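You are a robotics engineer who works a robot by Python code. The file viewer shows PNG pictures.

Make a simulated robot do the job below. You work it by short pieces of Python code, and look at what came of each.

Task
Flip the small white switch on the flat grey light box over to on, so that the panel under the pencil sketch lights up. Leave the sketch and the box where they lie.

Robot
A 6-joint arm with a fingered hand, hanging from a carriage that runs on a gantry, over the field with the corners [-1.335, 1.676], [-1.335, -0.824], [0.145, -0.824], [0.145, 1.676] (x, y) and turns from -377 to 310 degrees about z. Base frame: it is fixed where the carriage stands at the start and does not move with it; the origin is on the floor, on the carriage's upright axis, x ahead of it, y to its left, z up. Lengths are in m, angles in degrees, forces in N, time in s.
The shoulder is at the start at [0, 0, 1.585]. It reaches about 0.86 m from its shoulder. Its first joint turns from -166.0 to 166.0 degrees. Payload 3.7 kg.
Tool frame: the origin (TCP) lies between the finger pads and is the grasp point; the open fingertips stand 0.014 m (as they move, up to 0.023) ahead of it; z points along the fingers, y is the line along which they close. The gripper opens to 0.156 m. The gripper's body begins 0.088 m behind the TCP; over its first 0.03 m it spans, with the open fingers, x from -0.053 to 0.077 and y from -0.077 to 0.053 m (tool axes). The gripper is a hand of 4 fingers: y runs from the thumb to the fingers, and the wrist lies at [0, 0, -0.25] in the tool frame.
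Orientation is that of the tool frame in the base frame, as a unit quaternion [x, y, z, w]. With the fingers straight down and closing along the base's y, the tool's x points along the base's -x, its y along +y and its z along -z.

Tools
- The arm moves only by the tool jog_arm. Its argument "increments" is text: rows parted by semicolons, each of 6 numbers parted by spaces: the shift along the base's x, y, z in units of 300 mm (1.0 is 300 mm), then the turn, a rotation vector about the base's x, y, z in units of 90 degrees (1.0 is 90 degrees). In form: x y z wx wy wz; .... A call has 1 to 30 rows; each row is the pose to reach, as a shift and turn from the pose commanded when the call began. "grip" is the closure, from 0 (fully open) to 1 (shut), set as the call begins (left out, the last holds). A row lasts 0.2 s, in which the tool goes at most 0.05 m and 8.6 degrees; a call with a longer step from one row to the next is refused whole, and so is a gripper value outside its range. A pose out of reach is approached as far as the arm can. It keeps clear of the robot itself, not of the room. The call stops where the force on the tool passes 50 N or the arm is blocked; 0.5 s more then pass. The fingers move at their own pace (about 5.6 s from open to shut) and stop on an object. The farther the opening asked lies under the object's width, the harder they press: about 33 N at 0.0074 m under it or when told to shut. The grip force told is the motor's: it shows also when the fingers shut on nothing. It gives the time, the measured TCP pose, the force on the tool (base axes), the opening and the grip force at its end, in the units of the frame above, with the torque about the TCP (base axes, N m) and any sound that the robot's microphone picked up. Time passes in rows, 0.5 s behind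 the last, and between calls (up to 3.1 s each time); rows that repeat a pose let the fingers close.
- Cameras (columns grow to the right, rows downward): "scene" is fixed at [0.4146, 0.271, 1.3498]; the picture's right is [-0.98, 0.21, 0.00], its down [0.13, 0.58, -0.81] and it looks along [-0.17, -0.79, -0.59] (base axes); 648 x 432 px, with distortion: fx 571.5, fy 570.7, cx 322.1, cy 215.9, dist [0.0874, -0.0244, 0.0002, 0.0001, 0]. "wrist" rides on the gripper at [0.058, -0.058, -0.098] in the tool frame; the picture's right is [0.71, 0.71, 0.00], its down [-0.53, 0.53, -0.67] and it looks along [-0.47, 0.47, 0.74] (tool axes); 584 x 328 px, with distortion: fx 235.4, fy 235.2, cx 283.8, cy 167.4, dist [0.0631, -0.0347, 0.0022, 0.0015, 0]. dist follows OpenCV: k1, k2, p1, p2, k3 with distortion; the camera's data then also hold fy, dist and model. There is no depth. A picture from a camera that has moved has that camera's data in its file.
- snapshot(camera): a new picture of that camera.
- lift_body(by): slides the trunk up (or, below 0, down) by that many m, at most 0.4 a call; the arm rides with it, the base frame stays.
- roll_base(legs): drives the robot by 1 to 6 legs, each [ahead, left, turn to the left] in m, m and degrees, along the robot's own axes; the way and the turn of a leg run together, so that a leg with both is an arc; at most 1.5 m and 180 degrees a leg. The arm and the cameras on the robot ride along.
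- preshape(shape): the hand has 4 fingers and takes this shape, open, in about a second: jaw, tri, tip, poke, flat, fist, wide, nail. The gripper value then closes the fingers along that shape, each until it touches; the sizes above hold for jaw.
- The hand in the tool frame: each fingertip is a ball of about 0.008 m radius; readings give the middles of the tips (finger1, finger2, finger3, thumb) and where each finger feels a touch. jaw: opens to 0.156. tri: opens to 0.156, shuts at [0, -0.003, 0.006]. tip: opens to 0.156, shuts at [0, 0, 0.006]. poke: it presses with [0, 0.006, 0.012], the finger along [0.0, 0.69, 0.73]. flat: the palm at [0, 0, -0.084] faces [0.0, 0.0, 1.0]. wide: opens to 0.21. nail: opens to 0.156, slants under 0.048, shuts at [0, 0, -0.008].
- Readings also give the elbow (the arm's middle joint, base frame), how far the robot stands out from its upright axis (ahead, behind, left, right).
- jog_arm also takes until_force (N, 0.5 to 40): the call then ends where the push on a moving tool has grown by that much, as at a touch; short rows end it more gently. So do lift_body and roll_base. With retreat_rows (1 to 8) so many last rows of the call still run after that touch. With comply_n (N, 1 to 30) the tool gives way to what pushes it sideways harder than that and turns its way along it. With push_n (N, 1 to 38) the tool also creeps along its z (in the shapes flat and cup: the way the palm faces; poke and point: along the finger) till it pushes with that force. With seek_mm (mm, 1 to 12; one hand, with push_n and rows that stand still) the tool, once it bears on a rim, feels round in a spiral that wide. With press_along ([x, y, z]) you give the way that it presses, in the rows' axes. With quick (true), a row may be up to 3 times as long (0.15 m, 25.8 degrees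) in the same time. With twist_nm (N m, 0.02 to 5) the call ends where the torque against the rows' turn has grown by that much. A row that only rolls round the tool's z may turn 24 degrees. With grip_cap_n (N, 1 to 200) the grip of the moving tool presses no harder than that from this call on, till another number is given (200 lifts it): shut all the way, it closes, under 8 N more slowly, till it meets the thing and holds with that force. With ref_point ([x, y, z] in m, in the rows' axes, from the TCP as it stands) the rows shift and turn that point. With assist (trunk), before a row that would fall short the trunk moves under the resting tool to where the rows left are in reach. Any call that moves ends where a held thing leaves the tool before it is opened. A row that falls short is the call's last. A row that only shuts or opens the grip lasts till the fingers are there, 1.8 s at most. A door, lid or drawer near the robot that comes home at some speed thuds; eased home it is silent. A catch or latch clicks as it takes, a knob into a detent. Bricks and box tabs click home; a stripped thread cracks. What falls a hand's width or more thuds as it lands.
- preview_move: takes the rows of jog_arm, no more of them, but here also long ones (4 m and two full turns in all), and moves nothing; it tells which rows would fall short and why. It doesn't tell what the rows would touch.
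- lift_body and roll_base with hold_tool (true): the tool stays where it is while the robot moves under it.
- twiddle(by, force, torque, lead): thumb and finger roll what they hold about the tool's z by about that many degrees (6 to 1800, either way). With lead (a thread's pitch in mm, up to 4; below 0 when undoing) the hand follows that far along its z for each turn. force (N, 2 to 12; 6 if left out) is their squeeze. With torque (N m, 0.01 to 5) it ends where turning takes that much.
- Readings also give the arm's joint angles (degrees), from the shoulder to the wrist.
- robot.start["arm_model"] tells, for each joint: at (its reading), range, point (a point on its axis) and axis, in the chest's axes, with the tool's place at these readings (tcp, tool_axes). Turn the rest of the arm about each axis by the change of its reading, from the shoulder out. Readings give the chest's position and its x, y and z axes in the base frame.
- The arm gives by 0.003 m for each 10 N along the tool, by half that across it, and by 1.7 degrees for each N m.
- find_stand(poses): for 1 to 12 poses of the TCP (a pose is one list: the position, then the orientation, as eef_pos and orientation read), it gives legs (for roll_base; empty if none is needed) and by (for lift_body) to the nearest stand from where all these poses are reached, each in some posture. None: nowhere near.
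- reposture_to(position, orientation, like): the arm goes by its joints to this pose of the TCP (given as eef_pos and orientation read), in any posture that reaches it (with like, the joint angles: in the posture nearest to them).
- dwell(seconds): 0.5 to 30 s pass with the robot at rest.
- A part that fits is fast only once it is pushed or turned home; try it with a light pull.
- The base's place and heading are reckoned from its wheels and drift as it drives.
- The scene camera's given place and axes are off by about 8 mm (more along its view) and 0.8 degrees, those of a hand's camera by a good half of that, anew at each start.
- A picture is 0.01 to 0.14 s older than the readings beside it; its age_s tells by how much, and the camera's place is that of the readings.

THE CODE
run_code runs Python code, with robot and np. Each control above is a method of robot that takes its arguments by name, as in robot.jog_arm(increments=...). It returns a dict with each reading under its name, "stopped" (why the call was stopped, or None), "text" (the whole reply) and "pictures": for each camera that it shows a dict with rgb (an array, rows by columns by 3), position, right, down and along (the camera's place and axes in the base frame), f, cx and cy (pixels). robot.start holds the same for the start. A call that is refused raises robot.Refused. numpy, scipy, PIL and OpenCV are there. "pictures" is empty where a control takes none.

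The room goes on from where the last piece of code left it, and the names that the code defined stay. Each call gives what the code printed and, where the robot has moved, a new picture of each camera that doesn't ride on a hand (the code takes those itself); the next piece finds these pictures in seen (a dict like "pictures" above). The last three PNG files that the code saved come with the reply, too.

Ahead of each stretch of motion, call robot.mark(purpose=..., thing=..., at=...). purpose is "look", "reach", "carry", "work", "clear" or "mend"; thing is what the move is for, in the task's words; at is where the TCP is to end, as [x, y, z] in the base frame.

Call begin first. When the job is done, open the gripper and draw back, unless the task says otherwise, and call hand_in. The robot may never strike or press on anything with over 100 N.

Request:
begin()

```text
The code runs in /workdir/runs/start0.
time_s: 0.0
eef_pos: [0.1266, -0.3887, 1.0107]
orientation: [0.0, 1.0, 0.0, 0.001]
wrist_force: [0.2, 0.6, -0.2]
moment: [0.01, 0.0, -0.01]
width: 0.1558
grip_force: 0.1
shape: jaw
fingertips: [[0.0857, 0.0004, 0.0064], [0.0003, 0.0854, 0.0051], [-0.0869, 0.0, 0.0067], [0.0003, -0.0864, 0.0058]]
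joint angles: [81.3, 26.1, 0.0, 63.9, -65.8, -90.0, -105.5]
elbow: [0.0264, -0.178, 1.2933]
trunk travel left (down, up): [-0.652, 0.027]
robot x, y, heading: [-0.0024, 0.0009, -0.0]
stands out: [0.284, 0.094, 0.094, 0.484]
chest position: [-0.0008, 0.0005, 1.5853]
chest axes: [[1.0, 0.0, 0.0], [0.0, 1.0, 0.0], [0.0, 0.0, 1.0]]
at 0 s; pictures: scene
```

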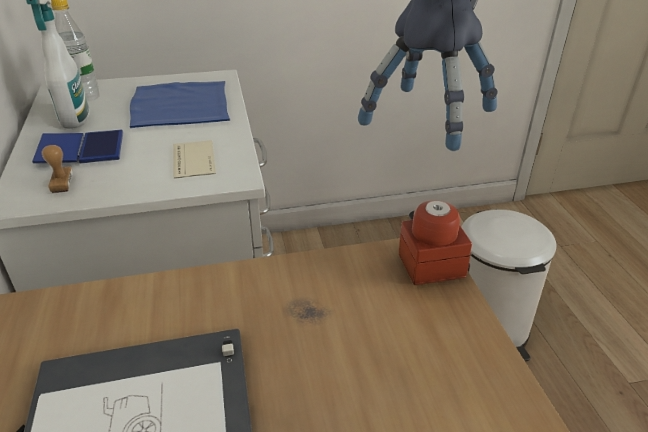

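```python
from PIL import Image
import cv2
print(robot.start.keys())
print(robot.start['arm_model'])
s=robot.snapshot(camera='scene'); w=robot.snapshot(camera='wrist')
print(s['text'])
S=s['pictures']['scene']; W=w['pictures']['wrist']
print({k:v for k,v in S.items() if k!='rgb'})
print({k:v for k,v in W.items() if k!='rgb'})
Image.fromarray(S['rgb'][315:385,190:270]).resize((960,840),Image.BICUBIC).save('a.png')
Image.fromarray(W['rgb']).resize((1168,656),Image.BICUBIC).save('b.png')
Image.fromarray(S['rgb']).resize((1296,864),Image.BICUBIC).save('c.png')
```

```text
dict_keys(['stopped', 'text', 'time_s', 'eef_pos', 'orientation', 'wrist_force', 'moment', 'width', 'grip_force', 'shape', 'fingertips', 'joint angles', 'elbow', 'trunk travel left (down, up)', 'robot x, y, heading', 'stands out', 'chest position', 'chest axes', 'pictures', 'arm_model'])
{'at': [81.31, 26.12, 0.0, 63.88, -65.79, -90.0, -105.51], 'range': [[-164.0, 164.0], [-66.0, 124.0], [0.0, 0.0], [2.0, 147.0], [-84.0, 84.0], [-115.0, 115.0], [-172.0, 172.0]], 'point': [[0.0, 0.0, 0.0984], [0.0, 0.0, 0.0], [0.0068, -0.0443, -0.0914], [0.0273, -0.1789, -0.2892], [0.0564, -0.3691, -0.3244], [0.1269, -0.3887, -0.3244], [0.1269, -0.3887, -0.3944]], 'axis': [[0.0, 0.0, -1.0], [-0.9885, -0.1511, 0.0], [0.0, 0.0, 0.0], [-0.9885, -0.1511, 0.0], [0.0, 0.0, -1.0], [-0.2676, -0.9635, 0.0], [0.0, 0.0, -1.0]], 'slides': [False, False, False, False, False, False, False], 'tcp': [0.1269, -0.3887, -0.5747], 'tool_axes': [[-1.0, 0.0001, 0.0], [0.0001, 1.0, 0.0], [0.0, 0.0, -1.0]]}
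taken
{'position': array([0.4146, 0.271 , 1.3498]), 'right': array([-0.9771,  0.2129,  0.    ]), 'down': array([ 0.1258,  0.577 , -0.807 ]), 'along': array([-0.1718, -0.7885, -0.5906]), 'f': 571.5, 'cx': 322.1, 'cy': 215.9, 'fy': 570.7, 'dist': array([ 0.0874, -0.0244,  0.0002,  0.0001,  0.    ]), 'model': 'radial', 'age_s': 0.071}
{'position': array([ 0.0687, -0.4462,  1.1094]), 'right': array([-7.073e-01,  7.069e-01,  2.000e-04]), 'down': array([0.5263, 0.5263, 0.6677]), 'along': array([ 0.4719,  0.4724, -0.7443]), 'f': 235.4, 'cx': 283.8, 'cy': 167.4, 'fy': 235.2, 'dist': array([ 0.0631, -0.0347,  0.0022,  0.0015,  0.    ]), 'model': 'radial', 'age_s': 0.017}
at 0 s; pictures: a.png, b.png, c.png
```

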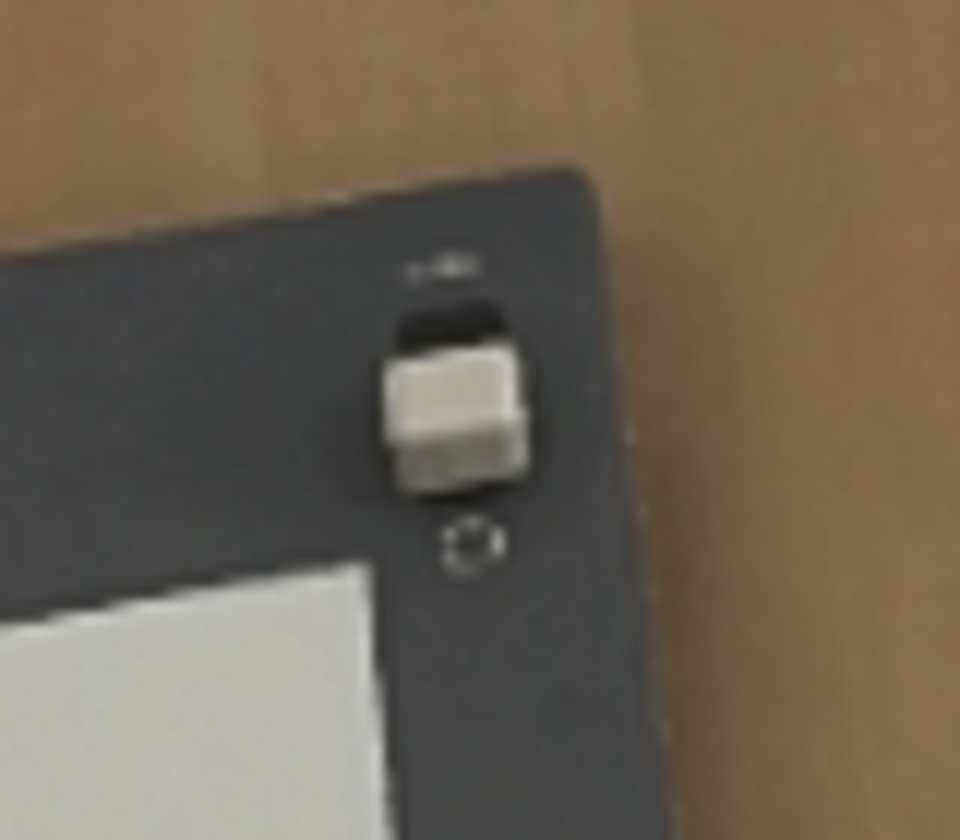

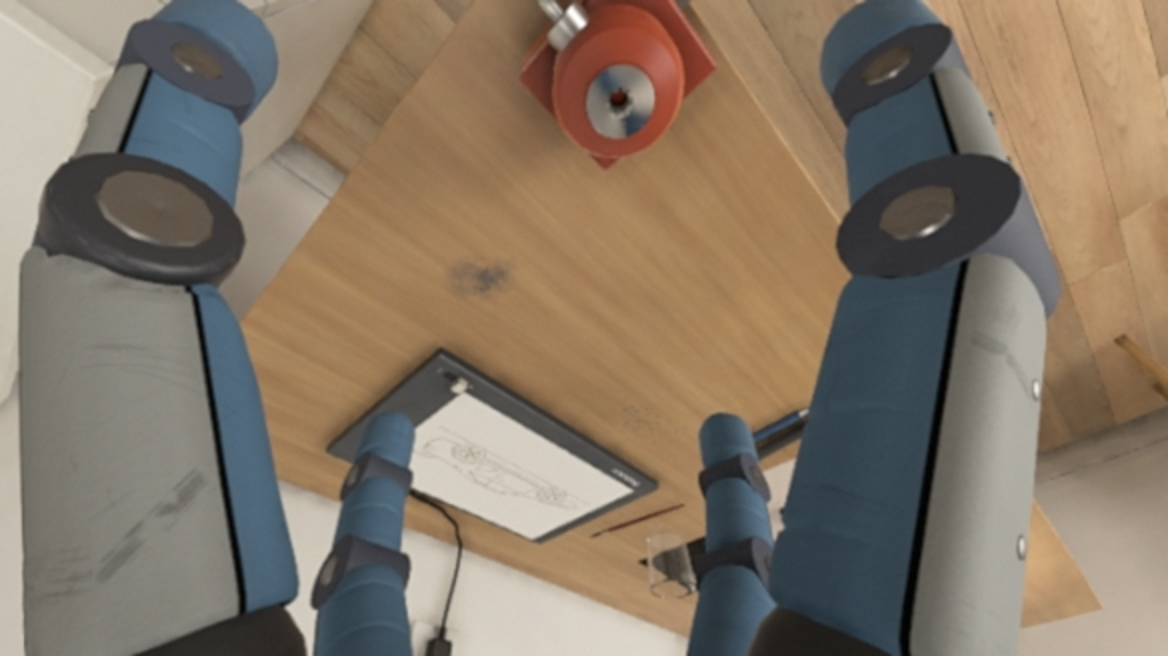

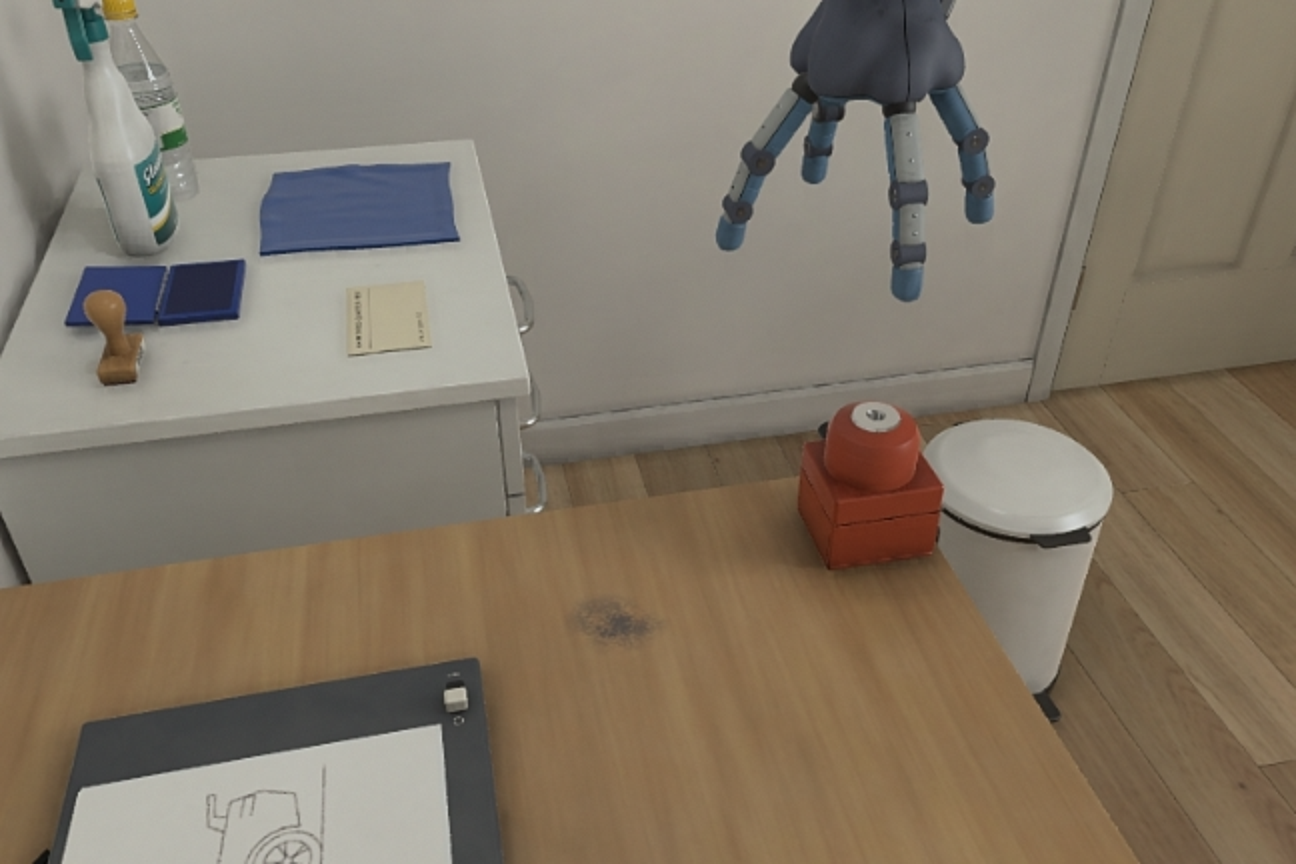

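```python
def ray(C,u,v):
    K=np.array([[C['f'],0,C['cx']],[0,C['fy'],C['cy']],[0,0,1]])
    x,y=cv2.undistortPoints(np.array([[[u,v]]],float),K,np.array(C['dist'])).ravel()
    d=x*C['right']+y*C['down']+C['along']
    return np.array(C['position']),d/np.linalg.norm(d)
def proj(C,P):
    d=np.array(P)-C['position']; p=np.array([d@C['right'],d@C['down'],d@C['along']])
    K=np.array([[C['f'],0,C['cx']],[0,C['fy'],C['cy']],[0,0,1]])
    return cv2.projectPoints(p[None],np.zeros(3),np.zeros(3),K,np.array(C['dist']))[0].ravel()
def tri(*rs):
    A=sum(np.eye(3)-np.outer(d,d) for o,d in rs); b=sum((np.eye(3)-np.outer(d,d))@o for o,d in rs)
    P=np.linalg.solve(A,b); return P,[round(float(np.linalg.norm(np.cross(P-o,d))),4) for o,d in rs]
def onz(C,u,v,z):
    o,d=ray(C,u,v); return o+d*(z-o[2])/d[2]
def avg(cam,n=8):
    ps=[robot.snapshot(camera=cam)['pictures'][cam] for i in range(n)]
    C=dict(ps[0]); C['rgb']=np.mean([p['rgb'] for p in ps],0).round().astype(np.uint8); return C
def crop(C,x0,y0,x1,y1,k,name):
    Image.fromarray(C['rgb'][y0:y1,x0:x1]).resize(((x1-x0)*k,(y1-y0)*k),Image.BICUBIC).save(name)
S0=avg('scene'); W0=avg('wrist')
crop(W0,200,165,260,215,16,'a.png')
crop(S0,205,322,255,372,16,'b.png')
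print('corner',tri(ray(S0,239,328.5),ray(W0,220.5,173.5)))
print('sw',tri(ray(S0,227.3,346.8),ray(W0,229.5,192.5)))
print('corner2',tri(ray(S0,41.5,361.5),ray(W0,163,224.5)))
print('stain',tri(ray(S0,308,311),ray(W0,240,138)))
print('sharp',tri(ray(S0,437.5,207),ray(W0,309,49)))
print('paper',tri(ray(S0,220.3,361.8),ray(W0,232.5,196)))
```

```text
corner (array([ 0.40889159, -0.29799448,  0.74472426]), [0.0015, 0.0015])
sw (array([ 0.42791943, -0.2562441 ,  0.75946358]), [0.0004, 0.0004])
corner2 (array([ 0.66394805, -0.29717152,  0.74590885]), [0.0013, 0.0013])
stain (array([ 0.30878621, -0.32132077,  0.73646615]), [0.0021, 0.0021])
sharp (array([ 0.09880396, -0.37757805,  0.85373628]), [0.0023, 0.0023])
paper (array([ 0.43942493, -0.24017634,  0.75215779]), [0.0003, 0.0003])
at 0 s; pictures: a.png, b.png
```

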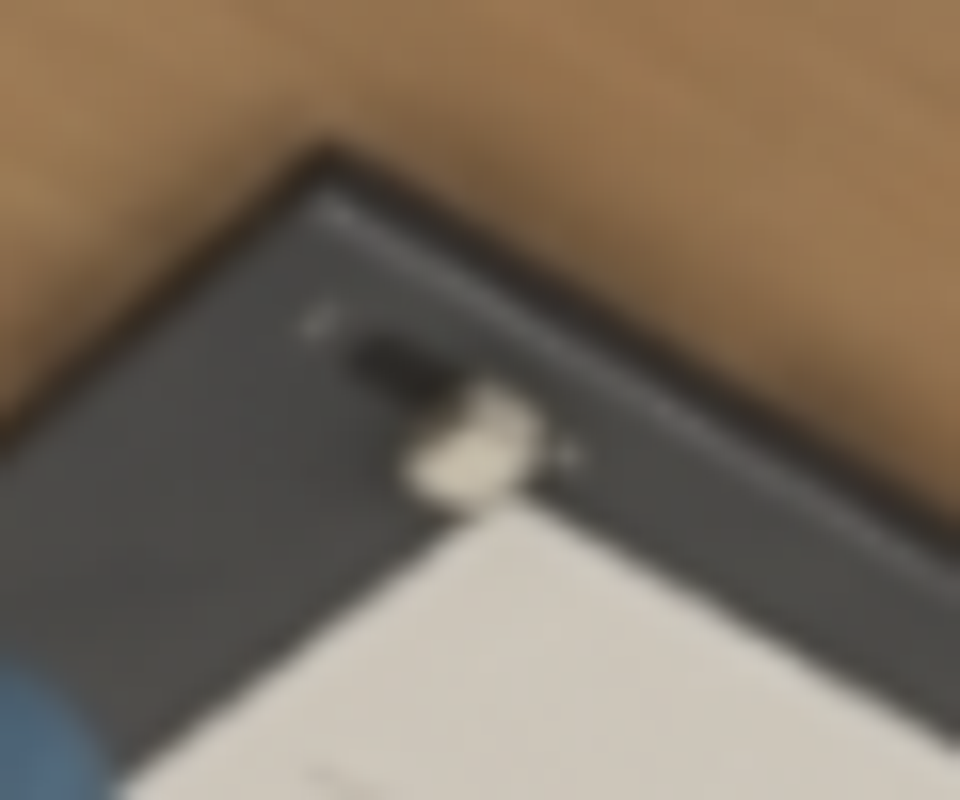

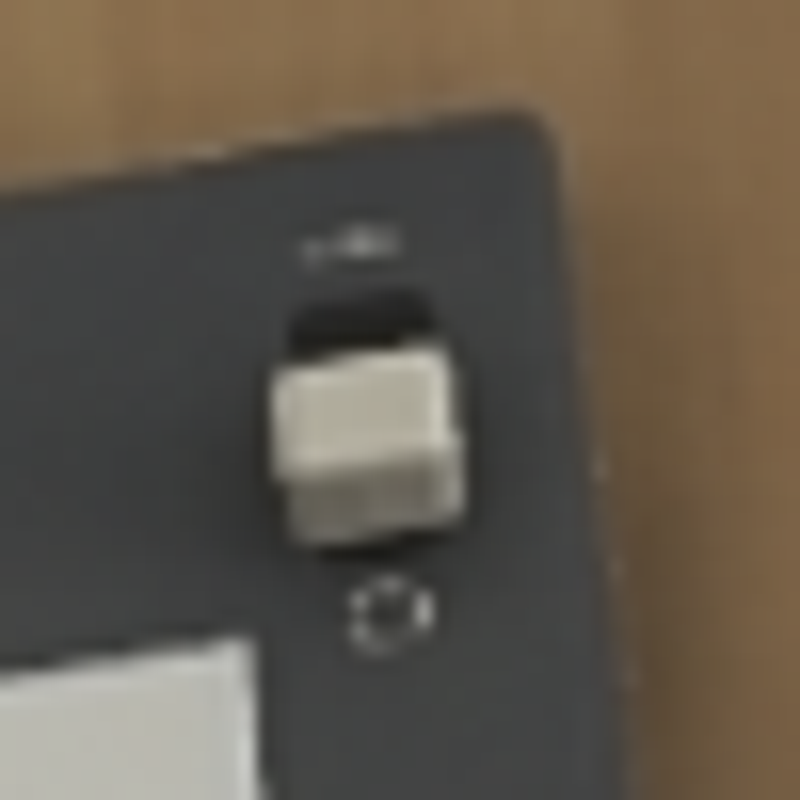

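```python
from scipy.spatial.transform import Rotation as R
np.set_printoptions(precision=4,suppress=True)
print('O',tri(ray(S0,228.9,359.8),ray(W0,234.8,192.8)))
print('I',tri(ray(S0,226.5,336.8),ray(W0,219.4,184.7)))
print('corner',tri(ray(S0,238.8,328.1),ray(W0,219.8,176.7)))
print('paper',tri(ray(S0,220.3,361.3),ray(W0,231.7,195.2)))
def sp(p): return 205+(p[0]+.5)/16-.5,322+(p[1]+.5)/16-.5
for n,p,z in [('top FL',(272,368),.762),('top FR',(447,345),.762),('top NR',(458,448),.762),('top NL',(280,472),.762),('bot NL',(295,547),.752),('bot NR',(465,523),.752),('slot L',(290,305),.752),('slot R',(430,287),.752)]:
    print(n,onz(S0,*sp(p),z))
st=robot.start
R0=R.from_quat(st['orientation']); P0=np.array(st['eef_pos'])
im=cv2.resize(S0['rgb'][0:170,340:520],None,fx=5,fy=5,interpolation=cv2.INTER_CUBIC)
for t in st['fingertips']:
    u,v=proj(S0,P0+R0.apply(t)); cv2.circle(im,(int((u-340+.5)*5),int((v+.5)*5)),30,(255,0,0),1)
Image.fromarray(im).save('a.png')
im=cv2.resize(W0['rgb'],None,fx=2,fy=2,interpolation=cv2.INTER_CUBIC)
for t in st['fingertips']:
    u,v=proj(W0,P0+R0.apply(t)); cv2.circle(im,(int((u+.5)*2),int((v+.5)*2)),5,(255,0,0),1)
Image.fromarray(im).save('b.png')
for yaw in (0,90,-90,180):
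    q=(R.from_euler('z',yaw,degrees=True)*R0).as_quat().tolist()
    try:
        print(yaw,robot.find_stand(poses=[[0.428,-0.23,0.85]+q,[0.428,-0.23,0.765]+q,[0.428,-0.27,0.765]+q])['text'])
    except Exception as e: print(yaw,e)
```

```text
O (array([ 0.4284, -0.2423,  0.7508]), [0.0004, 0.0004])
I (array([ 0.4288, -0.2823,  0.7518]), [0.0011, 0.0011])
corner (array([ 0.4104, -0.2953,  0.7503]), [0.0003, 0.0003])
paper (array([ 0.4396, -0.2423,  0.7508]), [0.0005, 0.0005])
top FL [ 0.4353 -0.2599  0.762 ]
top FR [ 0.421  -0.2592  0.762 ]
top NR [ 0.421 -0.248  0.762]
top NL [ 0.4354 -0.2487  0.762 ]
bot NL [ 0.4351 -0.2494  0.752 ]
bot NR [ 0.4213 -0.2488  0.752 ]
slot L [ 0.4337 -0.2755  0.752 ]
slot R [ 0.4219 -0.2749  0.752 ]
0 legs: [[0.1416, -0.1499, 0.0]]
by: -0.2
90 legs: [[0.1416, -0.1499, 0.0]]
by: -0.2
-90 legs: [[0.1416, -0.1499, 0.0]]
by: -0.2
180 legs: [[0.1416, -0.1499, 0.0]]
by: -0.2
at 0 s; pictures: scene, a.png, b.png
```

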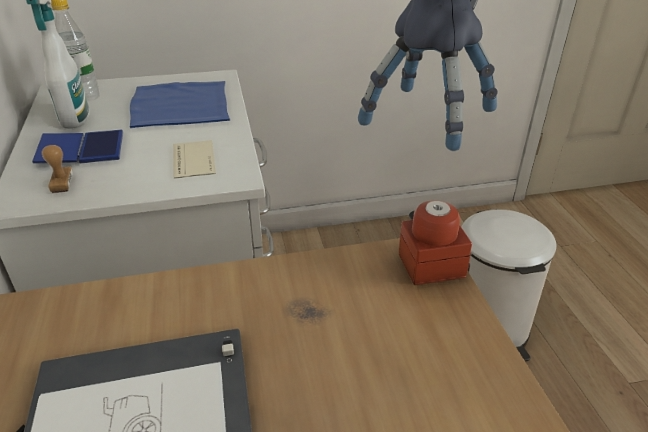

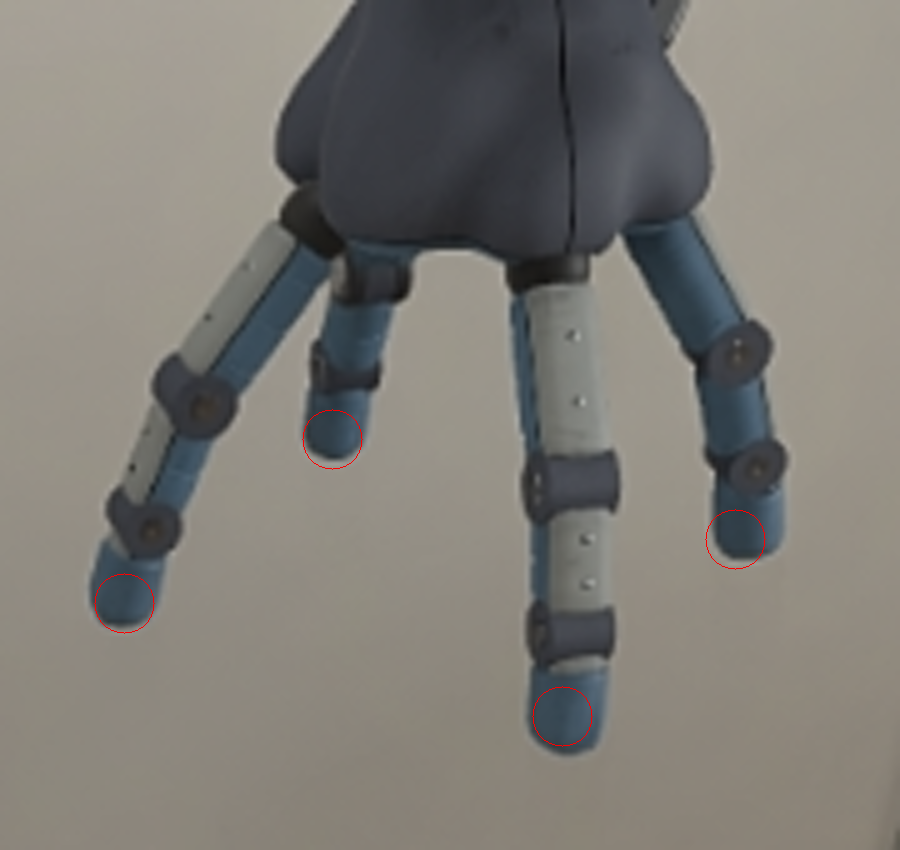

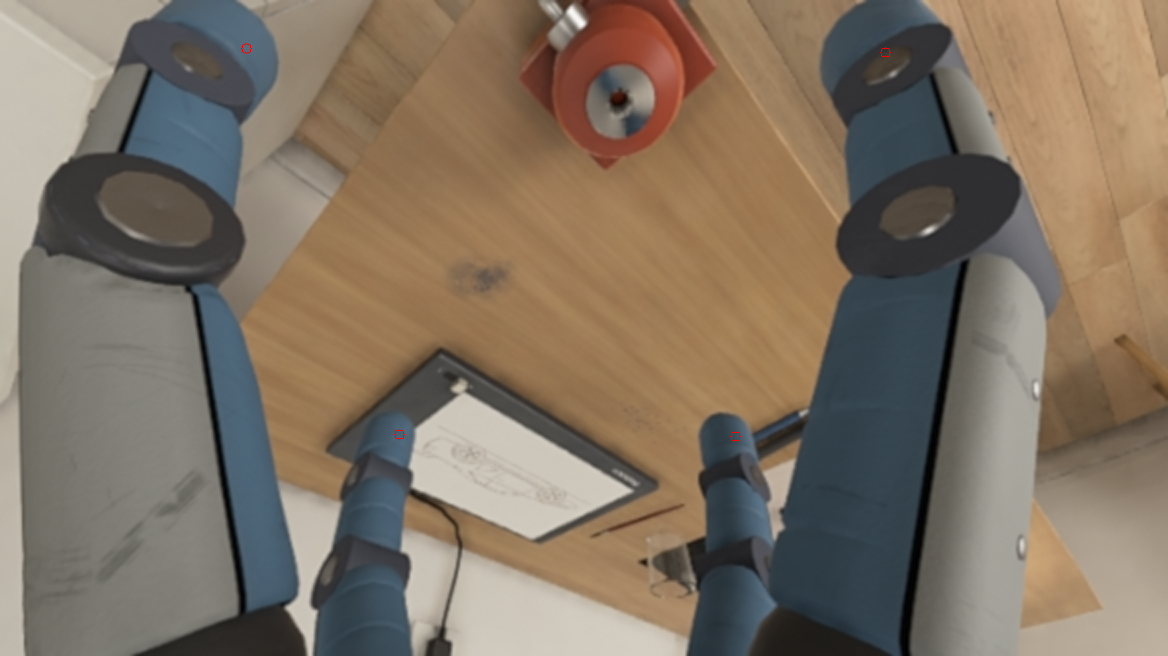

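```python
robot.mark(purpose='reach',thing='small white switch on the light box',at=[0.428,-0.228,0.80])
r=robot.preshape(shape='poke'); print(r['text'])
S1=avg('scene',4); W1=avg('wrist',4)
crop(S1,340,0,520,170,5,'a.png'); crop(W1,0,0,584,328,2,'b.png')
```

```text
time_s: 1.6
eef_pos: [0.1266, -0.3887, 1.0107]
orientation: [0.0, 1.0, 0.0, 0.001]
wrist_force: [-1.5, -0.7, -0.6]
moment: [0.0, -0.01, -0.03]
width: 0.0
grip_force: 0.0
shape: poke
fingertips: [[0.0213, 0.0003, -0.0305], [-0.0007, 0.022, -0.03], [-0.0209, -0.0008, -0.0305], [-0.0002, 0.0007, 0.0061]]
joint angles: [81.3, 26.1, 0.0, 63.9, -65.8, -90.0, -105.5]
elbow: [0.0264, -0.178, 1.2933]
trunk travel left (down, up): [-0.652, 0.027]
robot x, y, heading: [-0.0024, 0.0009, -0.0]
stands out: [0.284, 0.094, 0.094, 0.472]
chest position: [-0.0008, 0.0005, 1.5853]
chest axes: [[1.0, 0.0, 0.0], [0.0, 1.0, 0.0], [0.0, 0.0, 1.0]]
at 2 s; pictures: scene, a.png, b.png
```

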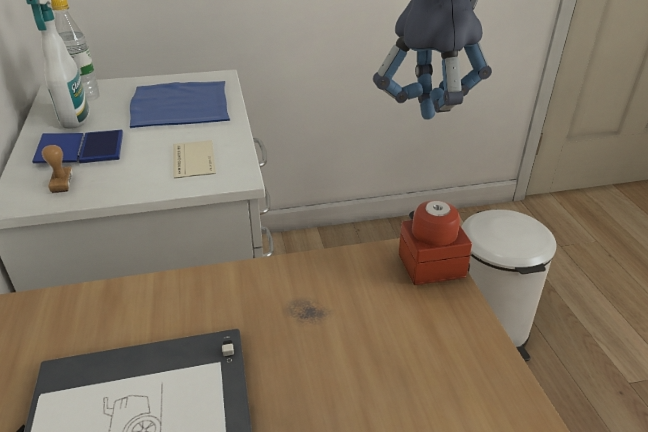

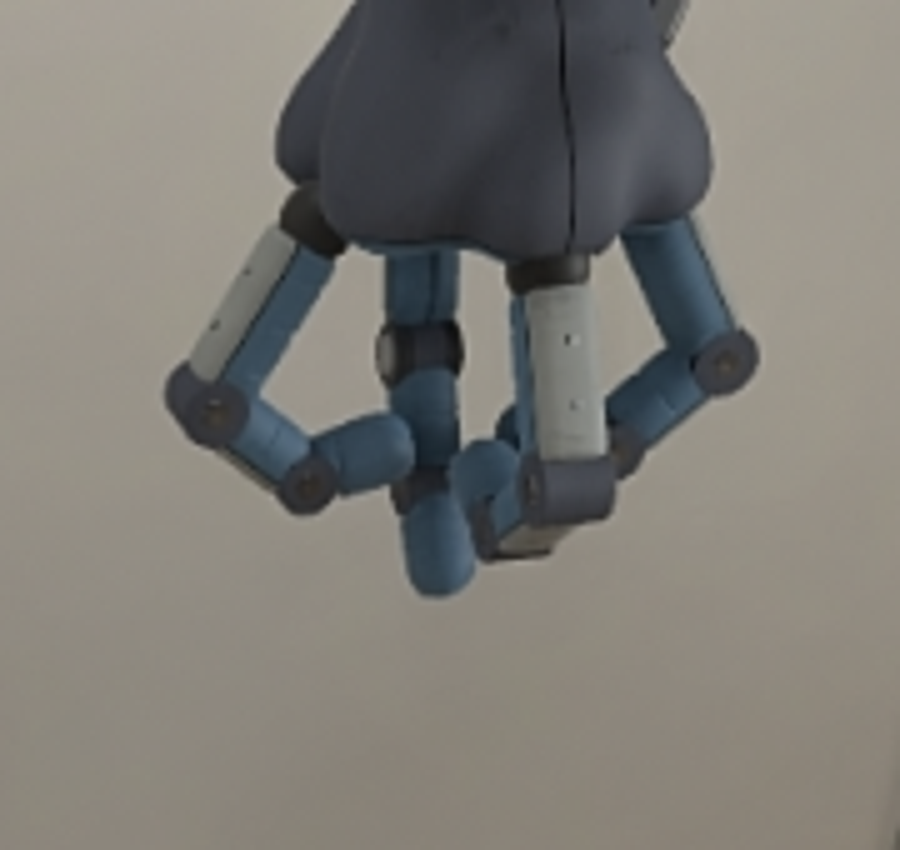

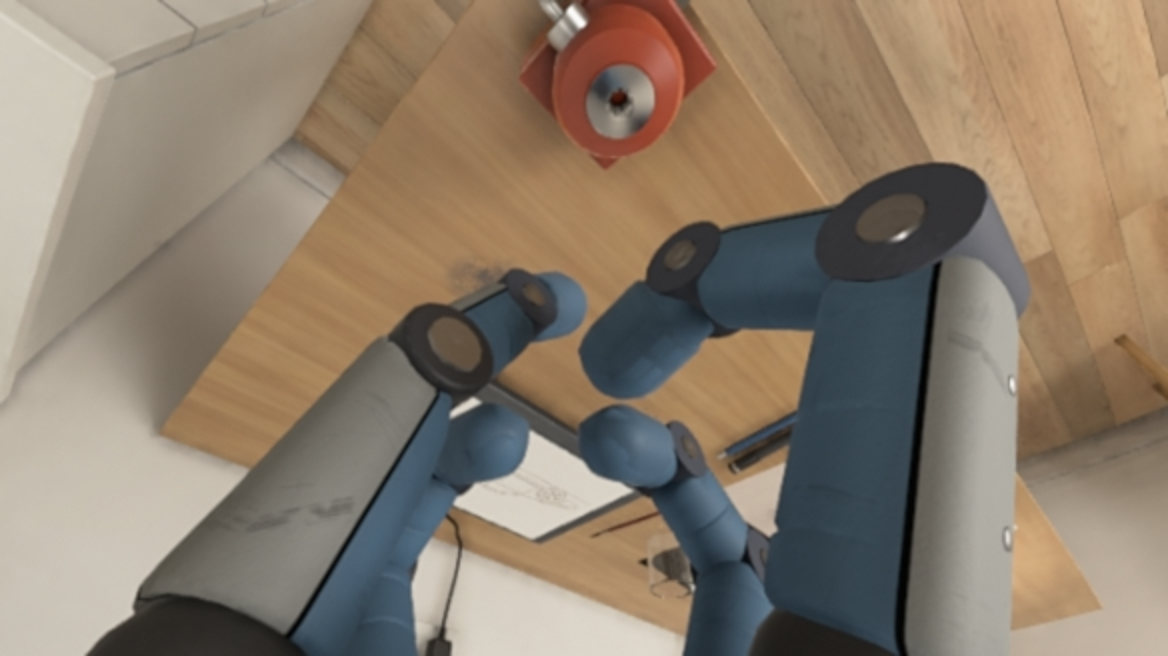

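```python
robot.mark(purpose='reach',thing='small white switch on the light box',at=[0.428,-0.228,0.80])
r=robot.roll_base(legs=[[0.14,-0.08,0]]); print(r['text'])
if not r['stopped']:
    r=robot.lift_body(by=-0.10); print(r['text'])
def fmt(rows): return '; '.join(' '.join('%.5f'%v for v in list(np.array(d)/0.3)+list(np.array(w)/90)) for d,w in rows)
P=np.array(r['eef_pos']); Rc=R.from_quat(r['orientation'])
print((Rc*R0.inv()).as_rotvec(degrees=True))
T=np.array([0.428,-0.228,0.80]); n=22
rows=[((T-P)*(i/n),np.array([0,0,-180.])*(i/n)) for i in range(1,n+1)]
print(robot.preview_move(increments=fmt(rows))['text'])
W2=avg('wrist',4); r2=r; crop(W2,0,0,584,328,2,'b.png'); S2=avg('scene',4)
```

```text
time_s: 3.2
eef_pos: [0.2679, -0.4681, 1.0109]
orientation: [-0.001, 1.0, 0.0, 0.001]
wrist_force: [0.4, -0.3, -0.3]
moment: [0.01, -0.01, 0.02]
width: 0.0
grip_force: 0.1
shape: poke
fingertips: [[0.0232, 0.0, -0.0315], [0.0002, 0.0228, -0.0313], [-0.0235, 0.0007, -0.0321], [-0.0006, 0.0, 0.0069]]
joint angles: [81.3, 26.1, 0.0, 63.9, -65.8, -90.0, -105.5]
elbow: [0.1676, -0.2615, 1.2956]
trunk travel left (down, up): [-0.652, 0.027]
robot x, y, heading: [0.1405, -0.077, 0.4]
stands out: [0.284, 0.094, 0.094, 0.472]
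chest position: [0.1411, -0.0785, 1.5854]
chest axes: [[1.0, 0.0027, 0.0], [-0.0027, 1.0, 0.0], [0.0, 0.0, 1.0]]
time_s: 4.9
eef_pos: [0.2673, -0.4691, 0.9099]
orientation: [-0.002, 1.0, -0.001, 0.0]
wrist_force: [-0.5, -0.2, 0.2]
moment: [-0.01, -0.01, 0.02]
width: 0.0
grip_force: 0.1
shape: poke
fingertips: [[0.0232, 0.0, -0.0315], [0.0002, 0.0228, -0.0313], [-0.0235, 0.0007, -0.0321], [-0.0006, 0.0, 0.0069]]
joint angles: [81.4, 26.2, 0.0, 63.9, -66.4, -90.0, -105.0]
elbow: [0.1657, -0.2581, 1.1962]
trunk travel left (down, up): [-0.552, 0.127]
robot x, y, heading: [0.1409, -0.0773, 0.4]
stands out: [0.284, 0.094, 0.094, 0.472]
chest position: [0.1394, -0.0796, 1.4865]
chest axes: [[1.0, 0.0027, 0.0], [-0.0027, 1.0, 0.0], [0.0, 0.0, 1.0]]
[-0.1148  0.1146  0.2291]
every row is in reach
fingertips at the last pose, as now bent (base frame): [[0.452, -0.227, 0.832], [0.429, -0.25, 0.832], [0.406, -0.227, 0.832], [0.429, -0.227, 0.794]]
at 5 s; pictures: scene, b.png
```

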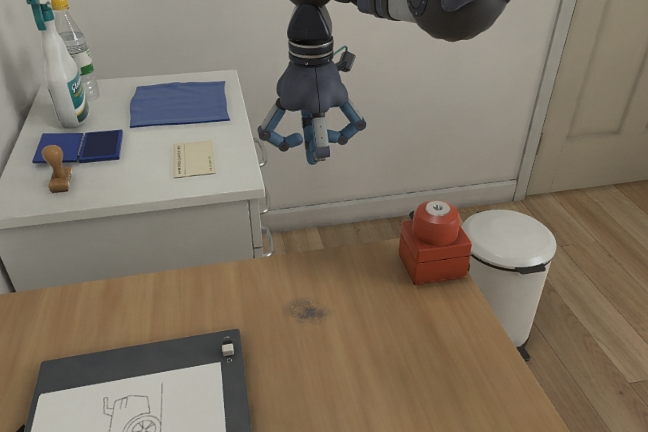

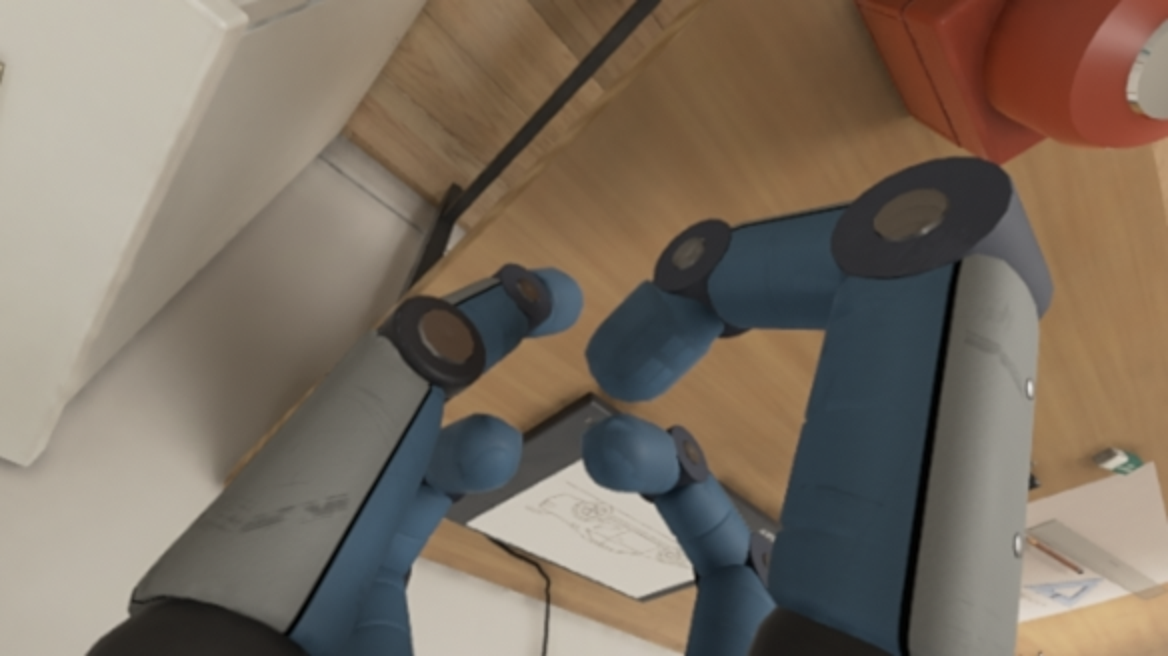

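```python
robot.mark(purpose='reach',thing='small white switch on the light box',at=T.tolist())
r=robot.jog_arm(increments=fmt(rows)); print(r['text']); r3=r
W3=avg('wrist',6); S3=avg('scene',6)
crop(W3,0,0,584,328,2,'a.png'); crop(W3,220,80,380,200,6,'b.png'); crop(S3,170,280,290,380,8,'c.png')
print({k:v for k,v in W3.items() if k!='rgb'})
```

```text
time_s: 9.8
eef_pos: [0.4294, -0.2282, 0.8011]
orientation: [1.0, 0.0, -0.001, 0.0]
wrist_force: [-0.3, 0.4, 0.5]
moment: [-0.03, -0.01, 0.02]
width: 0.0
grip_force: 0.1
shape: poke
fingertips: [[0.0232, 0.0, -0.0315], [0.0002, 0.0228, -0.0313], [-0.0235, 0.0007, -0.0321], [-0.0006, 0.0, 0.0069]]
joint angles: [27.1, 7.1, 0.0, 68.2, 0.5, -75.3, 62.5]
elbow: [0.2085, -0.1164, 1.1507]
joints allow a turn about the tool's z of: [110.0, -230.0]
trunk travel left (down, up): [-0.552, 0.127]
robot x, y, heading: [0.1409, -0.0773, 0.4]
stands out: [0.372, 0.094, 0.094, 0.232]
chest position: [0.1393, -0.0796, 1.4866]
chest axes: [[1.0, 0.0027, -0.0001], [-0.0027, 1.0, 0.0], [0.0001, 0.0, 1.0]]
{'position': array([ 0.4879, -0.1696,  0.8984]), 'right': array([ 0.7079, -0.7063, -0.0002]), 'down': array([-0.5234, -0.5247,  0.6714]), 'along': array([-0.4742, -0.4752, -0.7411]), 'f': 235.4, 'cx': 283.8, 'cy': 167.4, 'fy': 235.2, 'dist': array([ 0.0631, -0.0347,  0.0022,  0.0015,  0.    ]), 'model': 'radial', 'age_s': 0.045}
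at 10 s; pictures: scene, a.png, b.png, c.png
```

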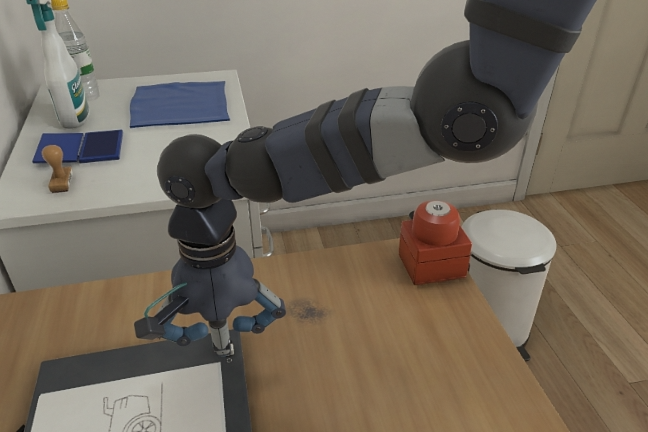

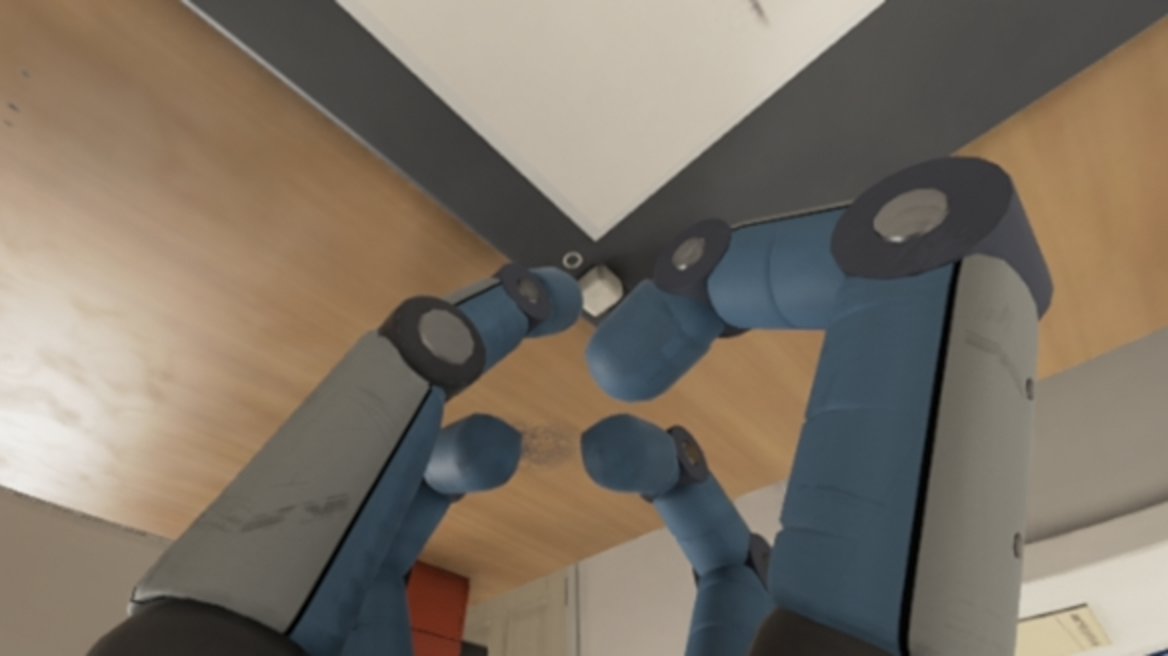

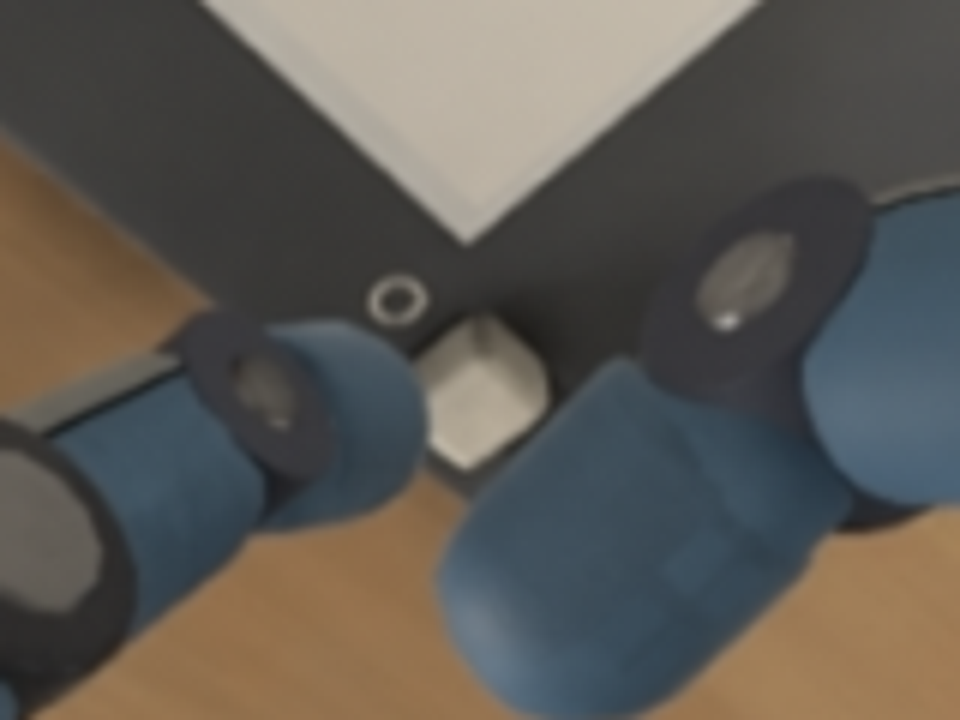

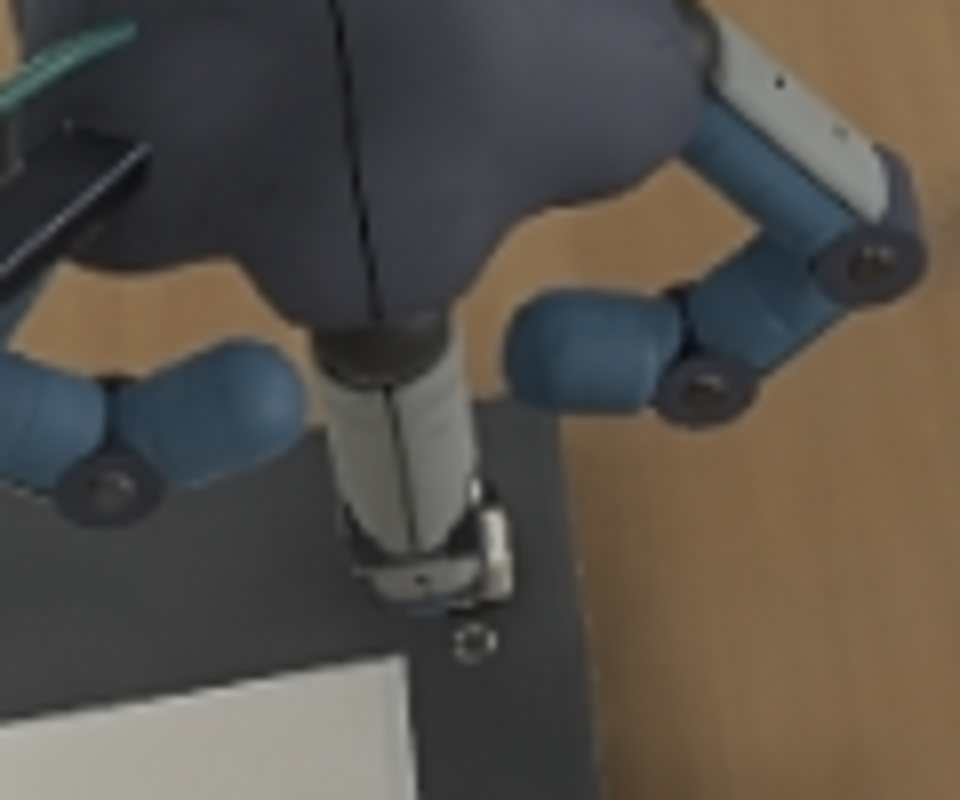

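```python
def wp(p): return 220+(p[0]+.5)/6-.5,80+(p[1]+.5)/6-.5
print('O',tri(ray(S0,228.9,359.8),ray(W0,234.8,192.8),ray(W3,*wp((398,300)))), onz(W3,*wp((398,300)),.751))
print('paper',tri(ray(S0,220.3,361.3),ray(W0,231.7,195.2),ray(W3,*wp((466,245)))),onz(W3,*wp((466,245)),.751))
for n,p,z in [('top near',(483,358),.761),('top far',(465,470),.761),('top right',(537,410),.761),('bot near',(483,312),.751),('bot right',(547,368),.751),('edge a',(200,0),.751),('edge b',(762,0),.751)]:
    print(n,onz(W3,*wp(p),z))
def tips(r): return np.array(r['eef_pos'])+R.from_quat(r['orientation']).apply(r['fingertips'])
def overlay(C,r,x0,y0,x1,y1,k,name):
    im=cv2.resize(C['rgb'][y0:y1,x0:x1],None,fx=k,fy=k,interpolation=cv2.INTER_CUBIC)
    for t in tips(r):
        u,v=proj(C,t); rad=0.008*C['f']/((t-C['position'])@C['along'])
        cv2.circle(im,(int((u-x0+.5)*k),int((v-y0+.5)*k)),int(rad*k),(255,0,0),1)
    Image.fromarray(im).save(name)
overlay(W3,r3,190,100,370,260,6,'a.png'); overlay(S3,r3,170,280,290,380,8,'b.png'); overlay(S2,r2,250,90,380,180,8,'c.png')
print(tips(r3))
```

```text
O (array([ 0.4258, -0.2404,  0.7527]), [0.0022, 0.0032, 0.0046]) [ 0.4213 -0.2386  0.751 ]
paper (array([ 0.4369, -0.2406,  0.7527]), [0.0023, 0.0032, 0.0046]) [ 0.4324 -0.2388  0.751 ]
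top near [ 0.4272 -0.2467  0.761 ]
top far [ 0.414  -0.2579  0.761 ]
top right [ 0.4267 -0.2571  0.761 ]
bot near [ 0.4275 -0.2472  0.751 ]
bot right [ 0.4275 -0.2593  0.751 ]
edge a [ 0.4325 -0.1976  0.751 ]
edge b [ 0.4739 -0.2392  0.751 ]
[[ 0.4527 -0.2282  0.8326]
 [ 0.4297 -0.251   0.8324]
 [ 0.406  -0.2289  0.8332]
 [ 0.4288 -0.2282  0.7942]]
at 10 s; pictures: a.png, b.png, c.png
```

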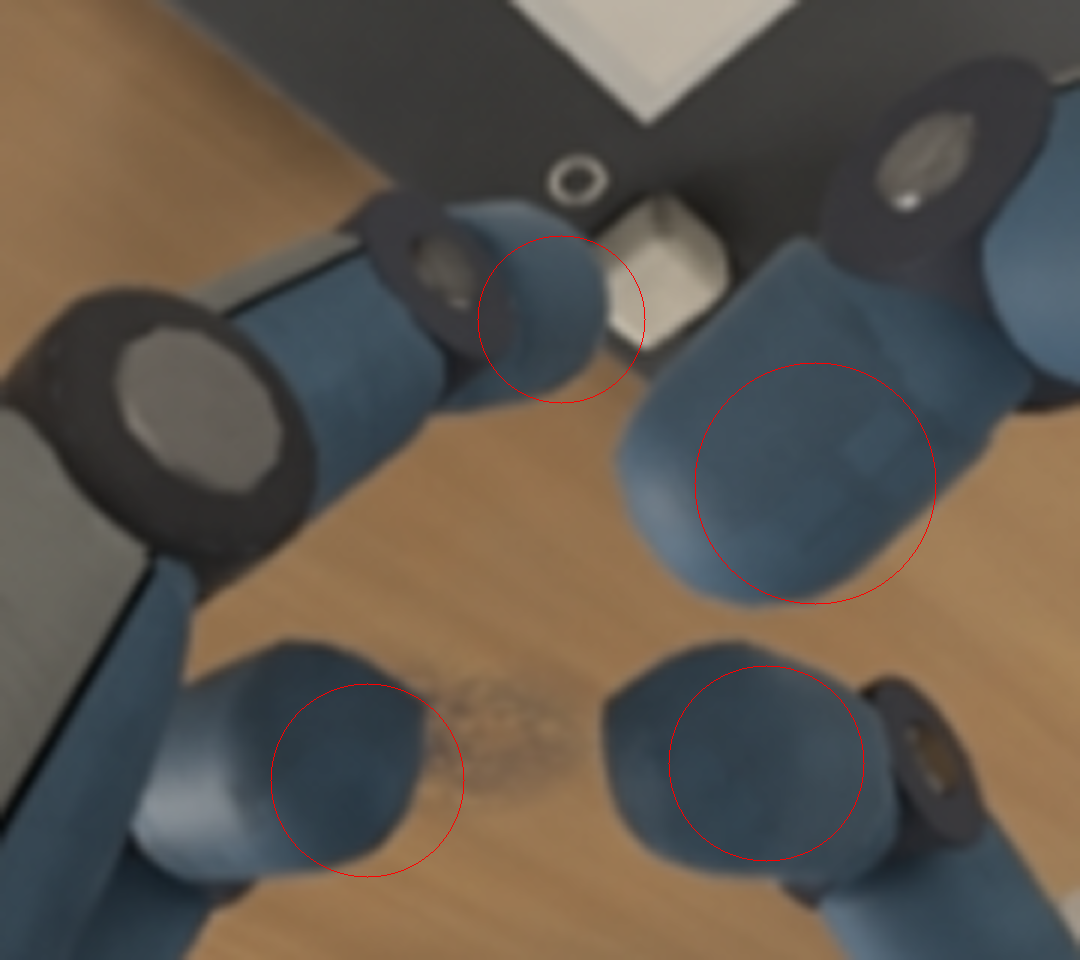

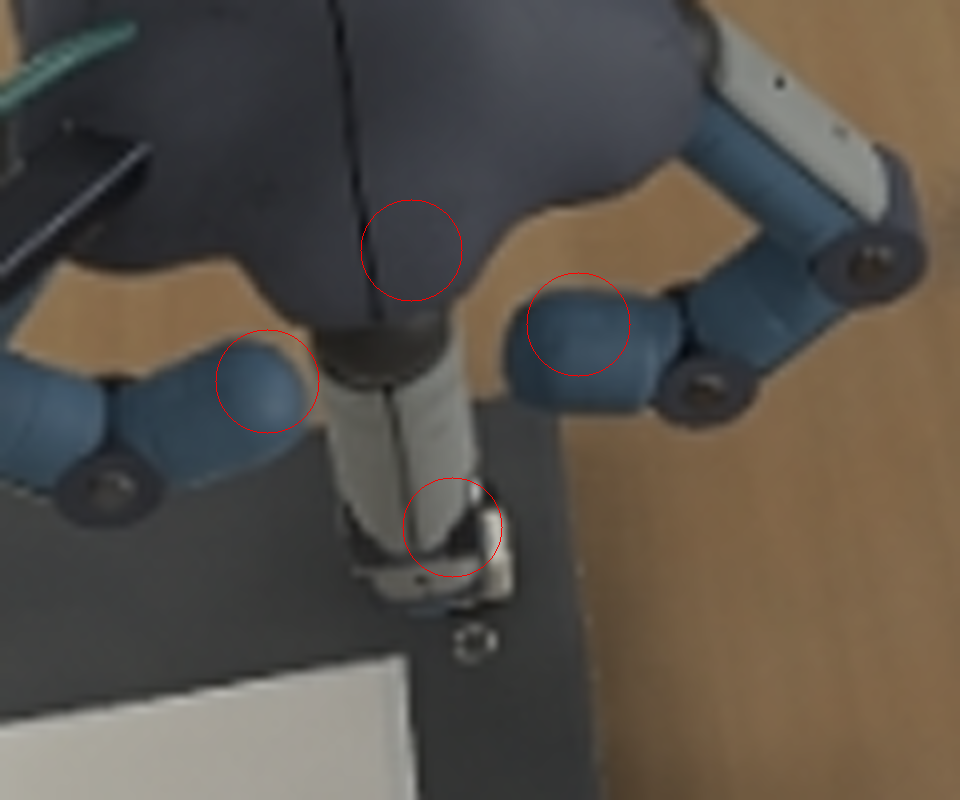

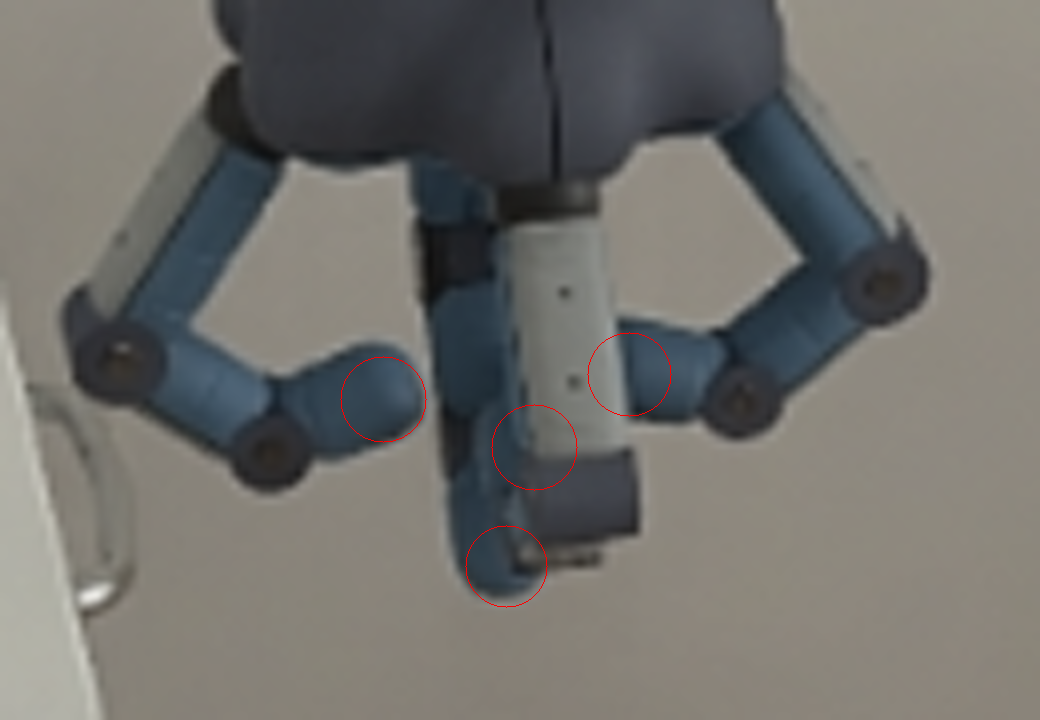

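```python
P=np.array(r3['eef_pos'])
A=np.array([0.4255,-0.231,0.779])
pts=[P+(A-P)*i/5 for i in range(1,6)]+[A-[0,0,0.0012*i] for i in range(1,15)]
pts.append(pts[-1]+[0,0,0.002])
robot.mark(purpose='reach',thing='small white switch on the light box',at=[0.4255,-0.231,0.770])
r=robot.jog_arm(increments=fmt([(p-P,[0,0,0]) for p in pts]),until_force=2.0,retreat_rows=1); print(r['text']); r4=r
W4=avg('wrist',6); S4=avg('scene',6)
crop(W4,220,80,380,200,6,'b.png'); crop(S4,170,300,290,400,8,'c.png')
```

```text
time_s: 13.5
eef_pos: [0.425, -0.2298, 0.7729]
orientation: [1.0, 0.001, 0.0, 0.0]
wrist_force: [0.8, -0.3, 1.0]
moment: [0.02, -0.02, -0.01]
width: 0.0
grip_force: 0.1
shape: poke
fingertips: [[0.0232, 0.0, -0.0315], [0.0002, 0.0228, -0.0313], [-0.0235, 0.0007, -0.0321], [-0.0001, 0.0, 0.0079]]
joint angles: [27.9, 9.1, 0.0, 59.1, 0.2, -68.2, 61.9]
elbow: [0.2196, -0.1198, 1.1539]
joints allow a turn about the tool's z of: [110.0, -230.0]
a touch in row 13; it went on from row 20
trunk travel left (down, up): [-0.552, 0.127]
robot x, y, heading: [0.1409, -0.0773, 0.4]
stands out: [0.368, 0.094, 0.094, 0.234]
chest position: [0.1394, -0.0796, 1.4866]
chest axes: [[1.0, 0.0027, 0.0], [-0.0027, 1.0, 0.0], [0.0, 0.0, 1.0]]
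at 13 s; pictures: scene, b.png, c.png
```

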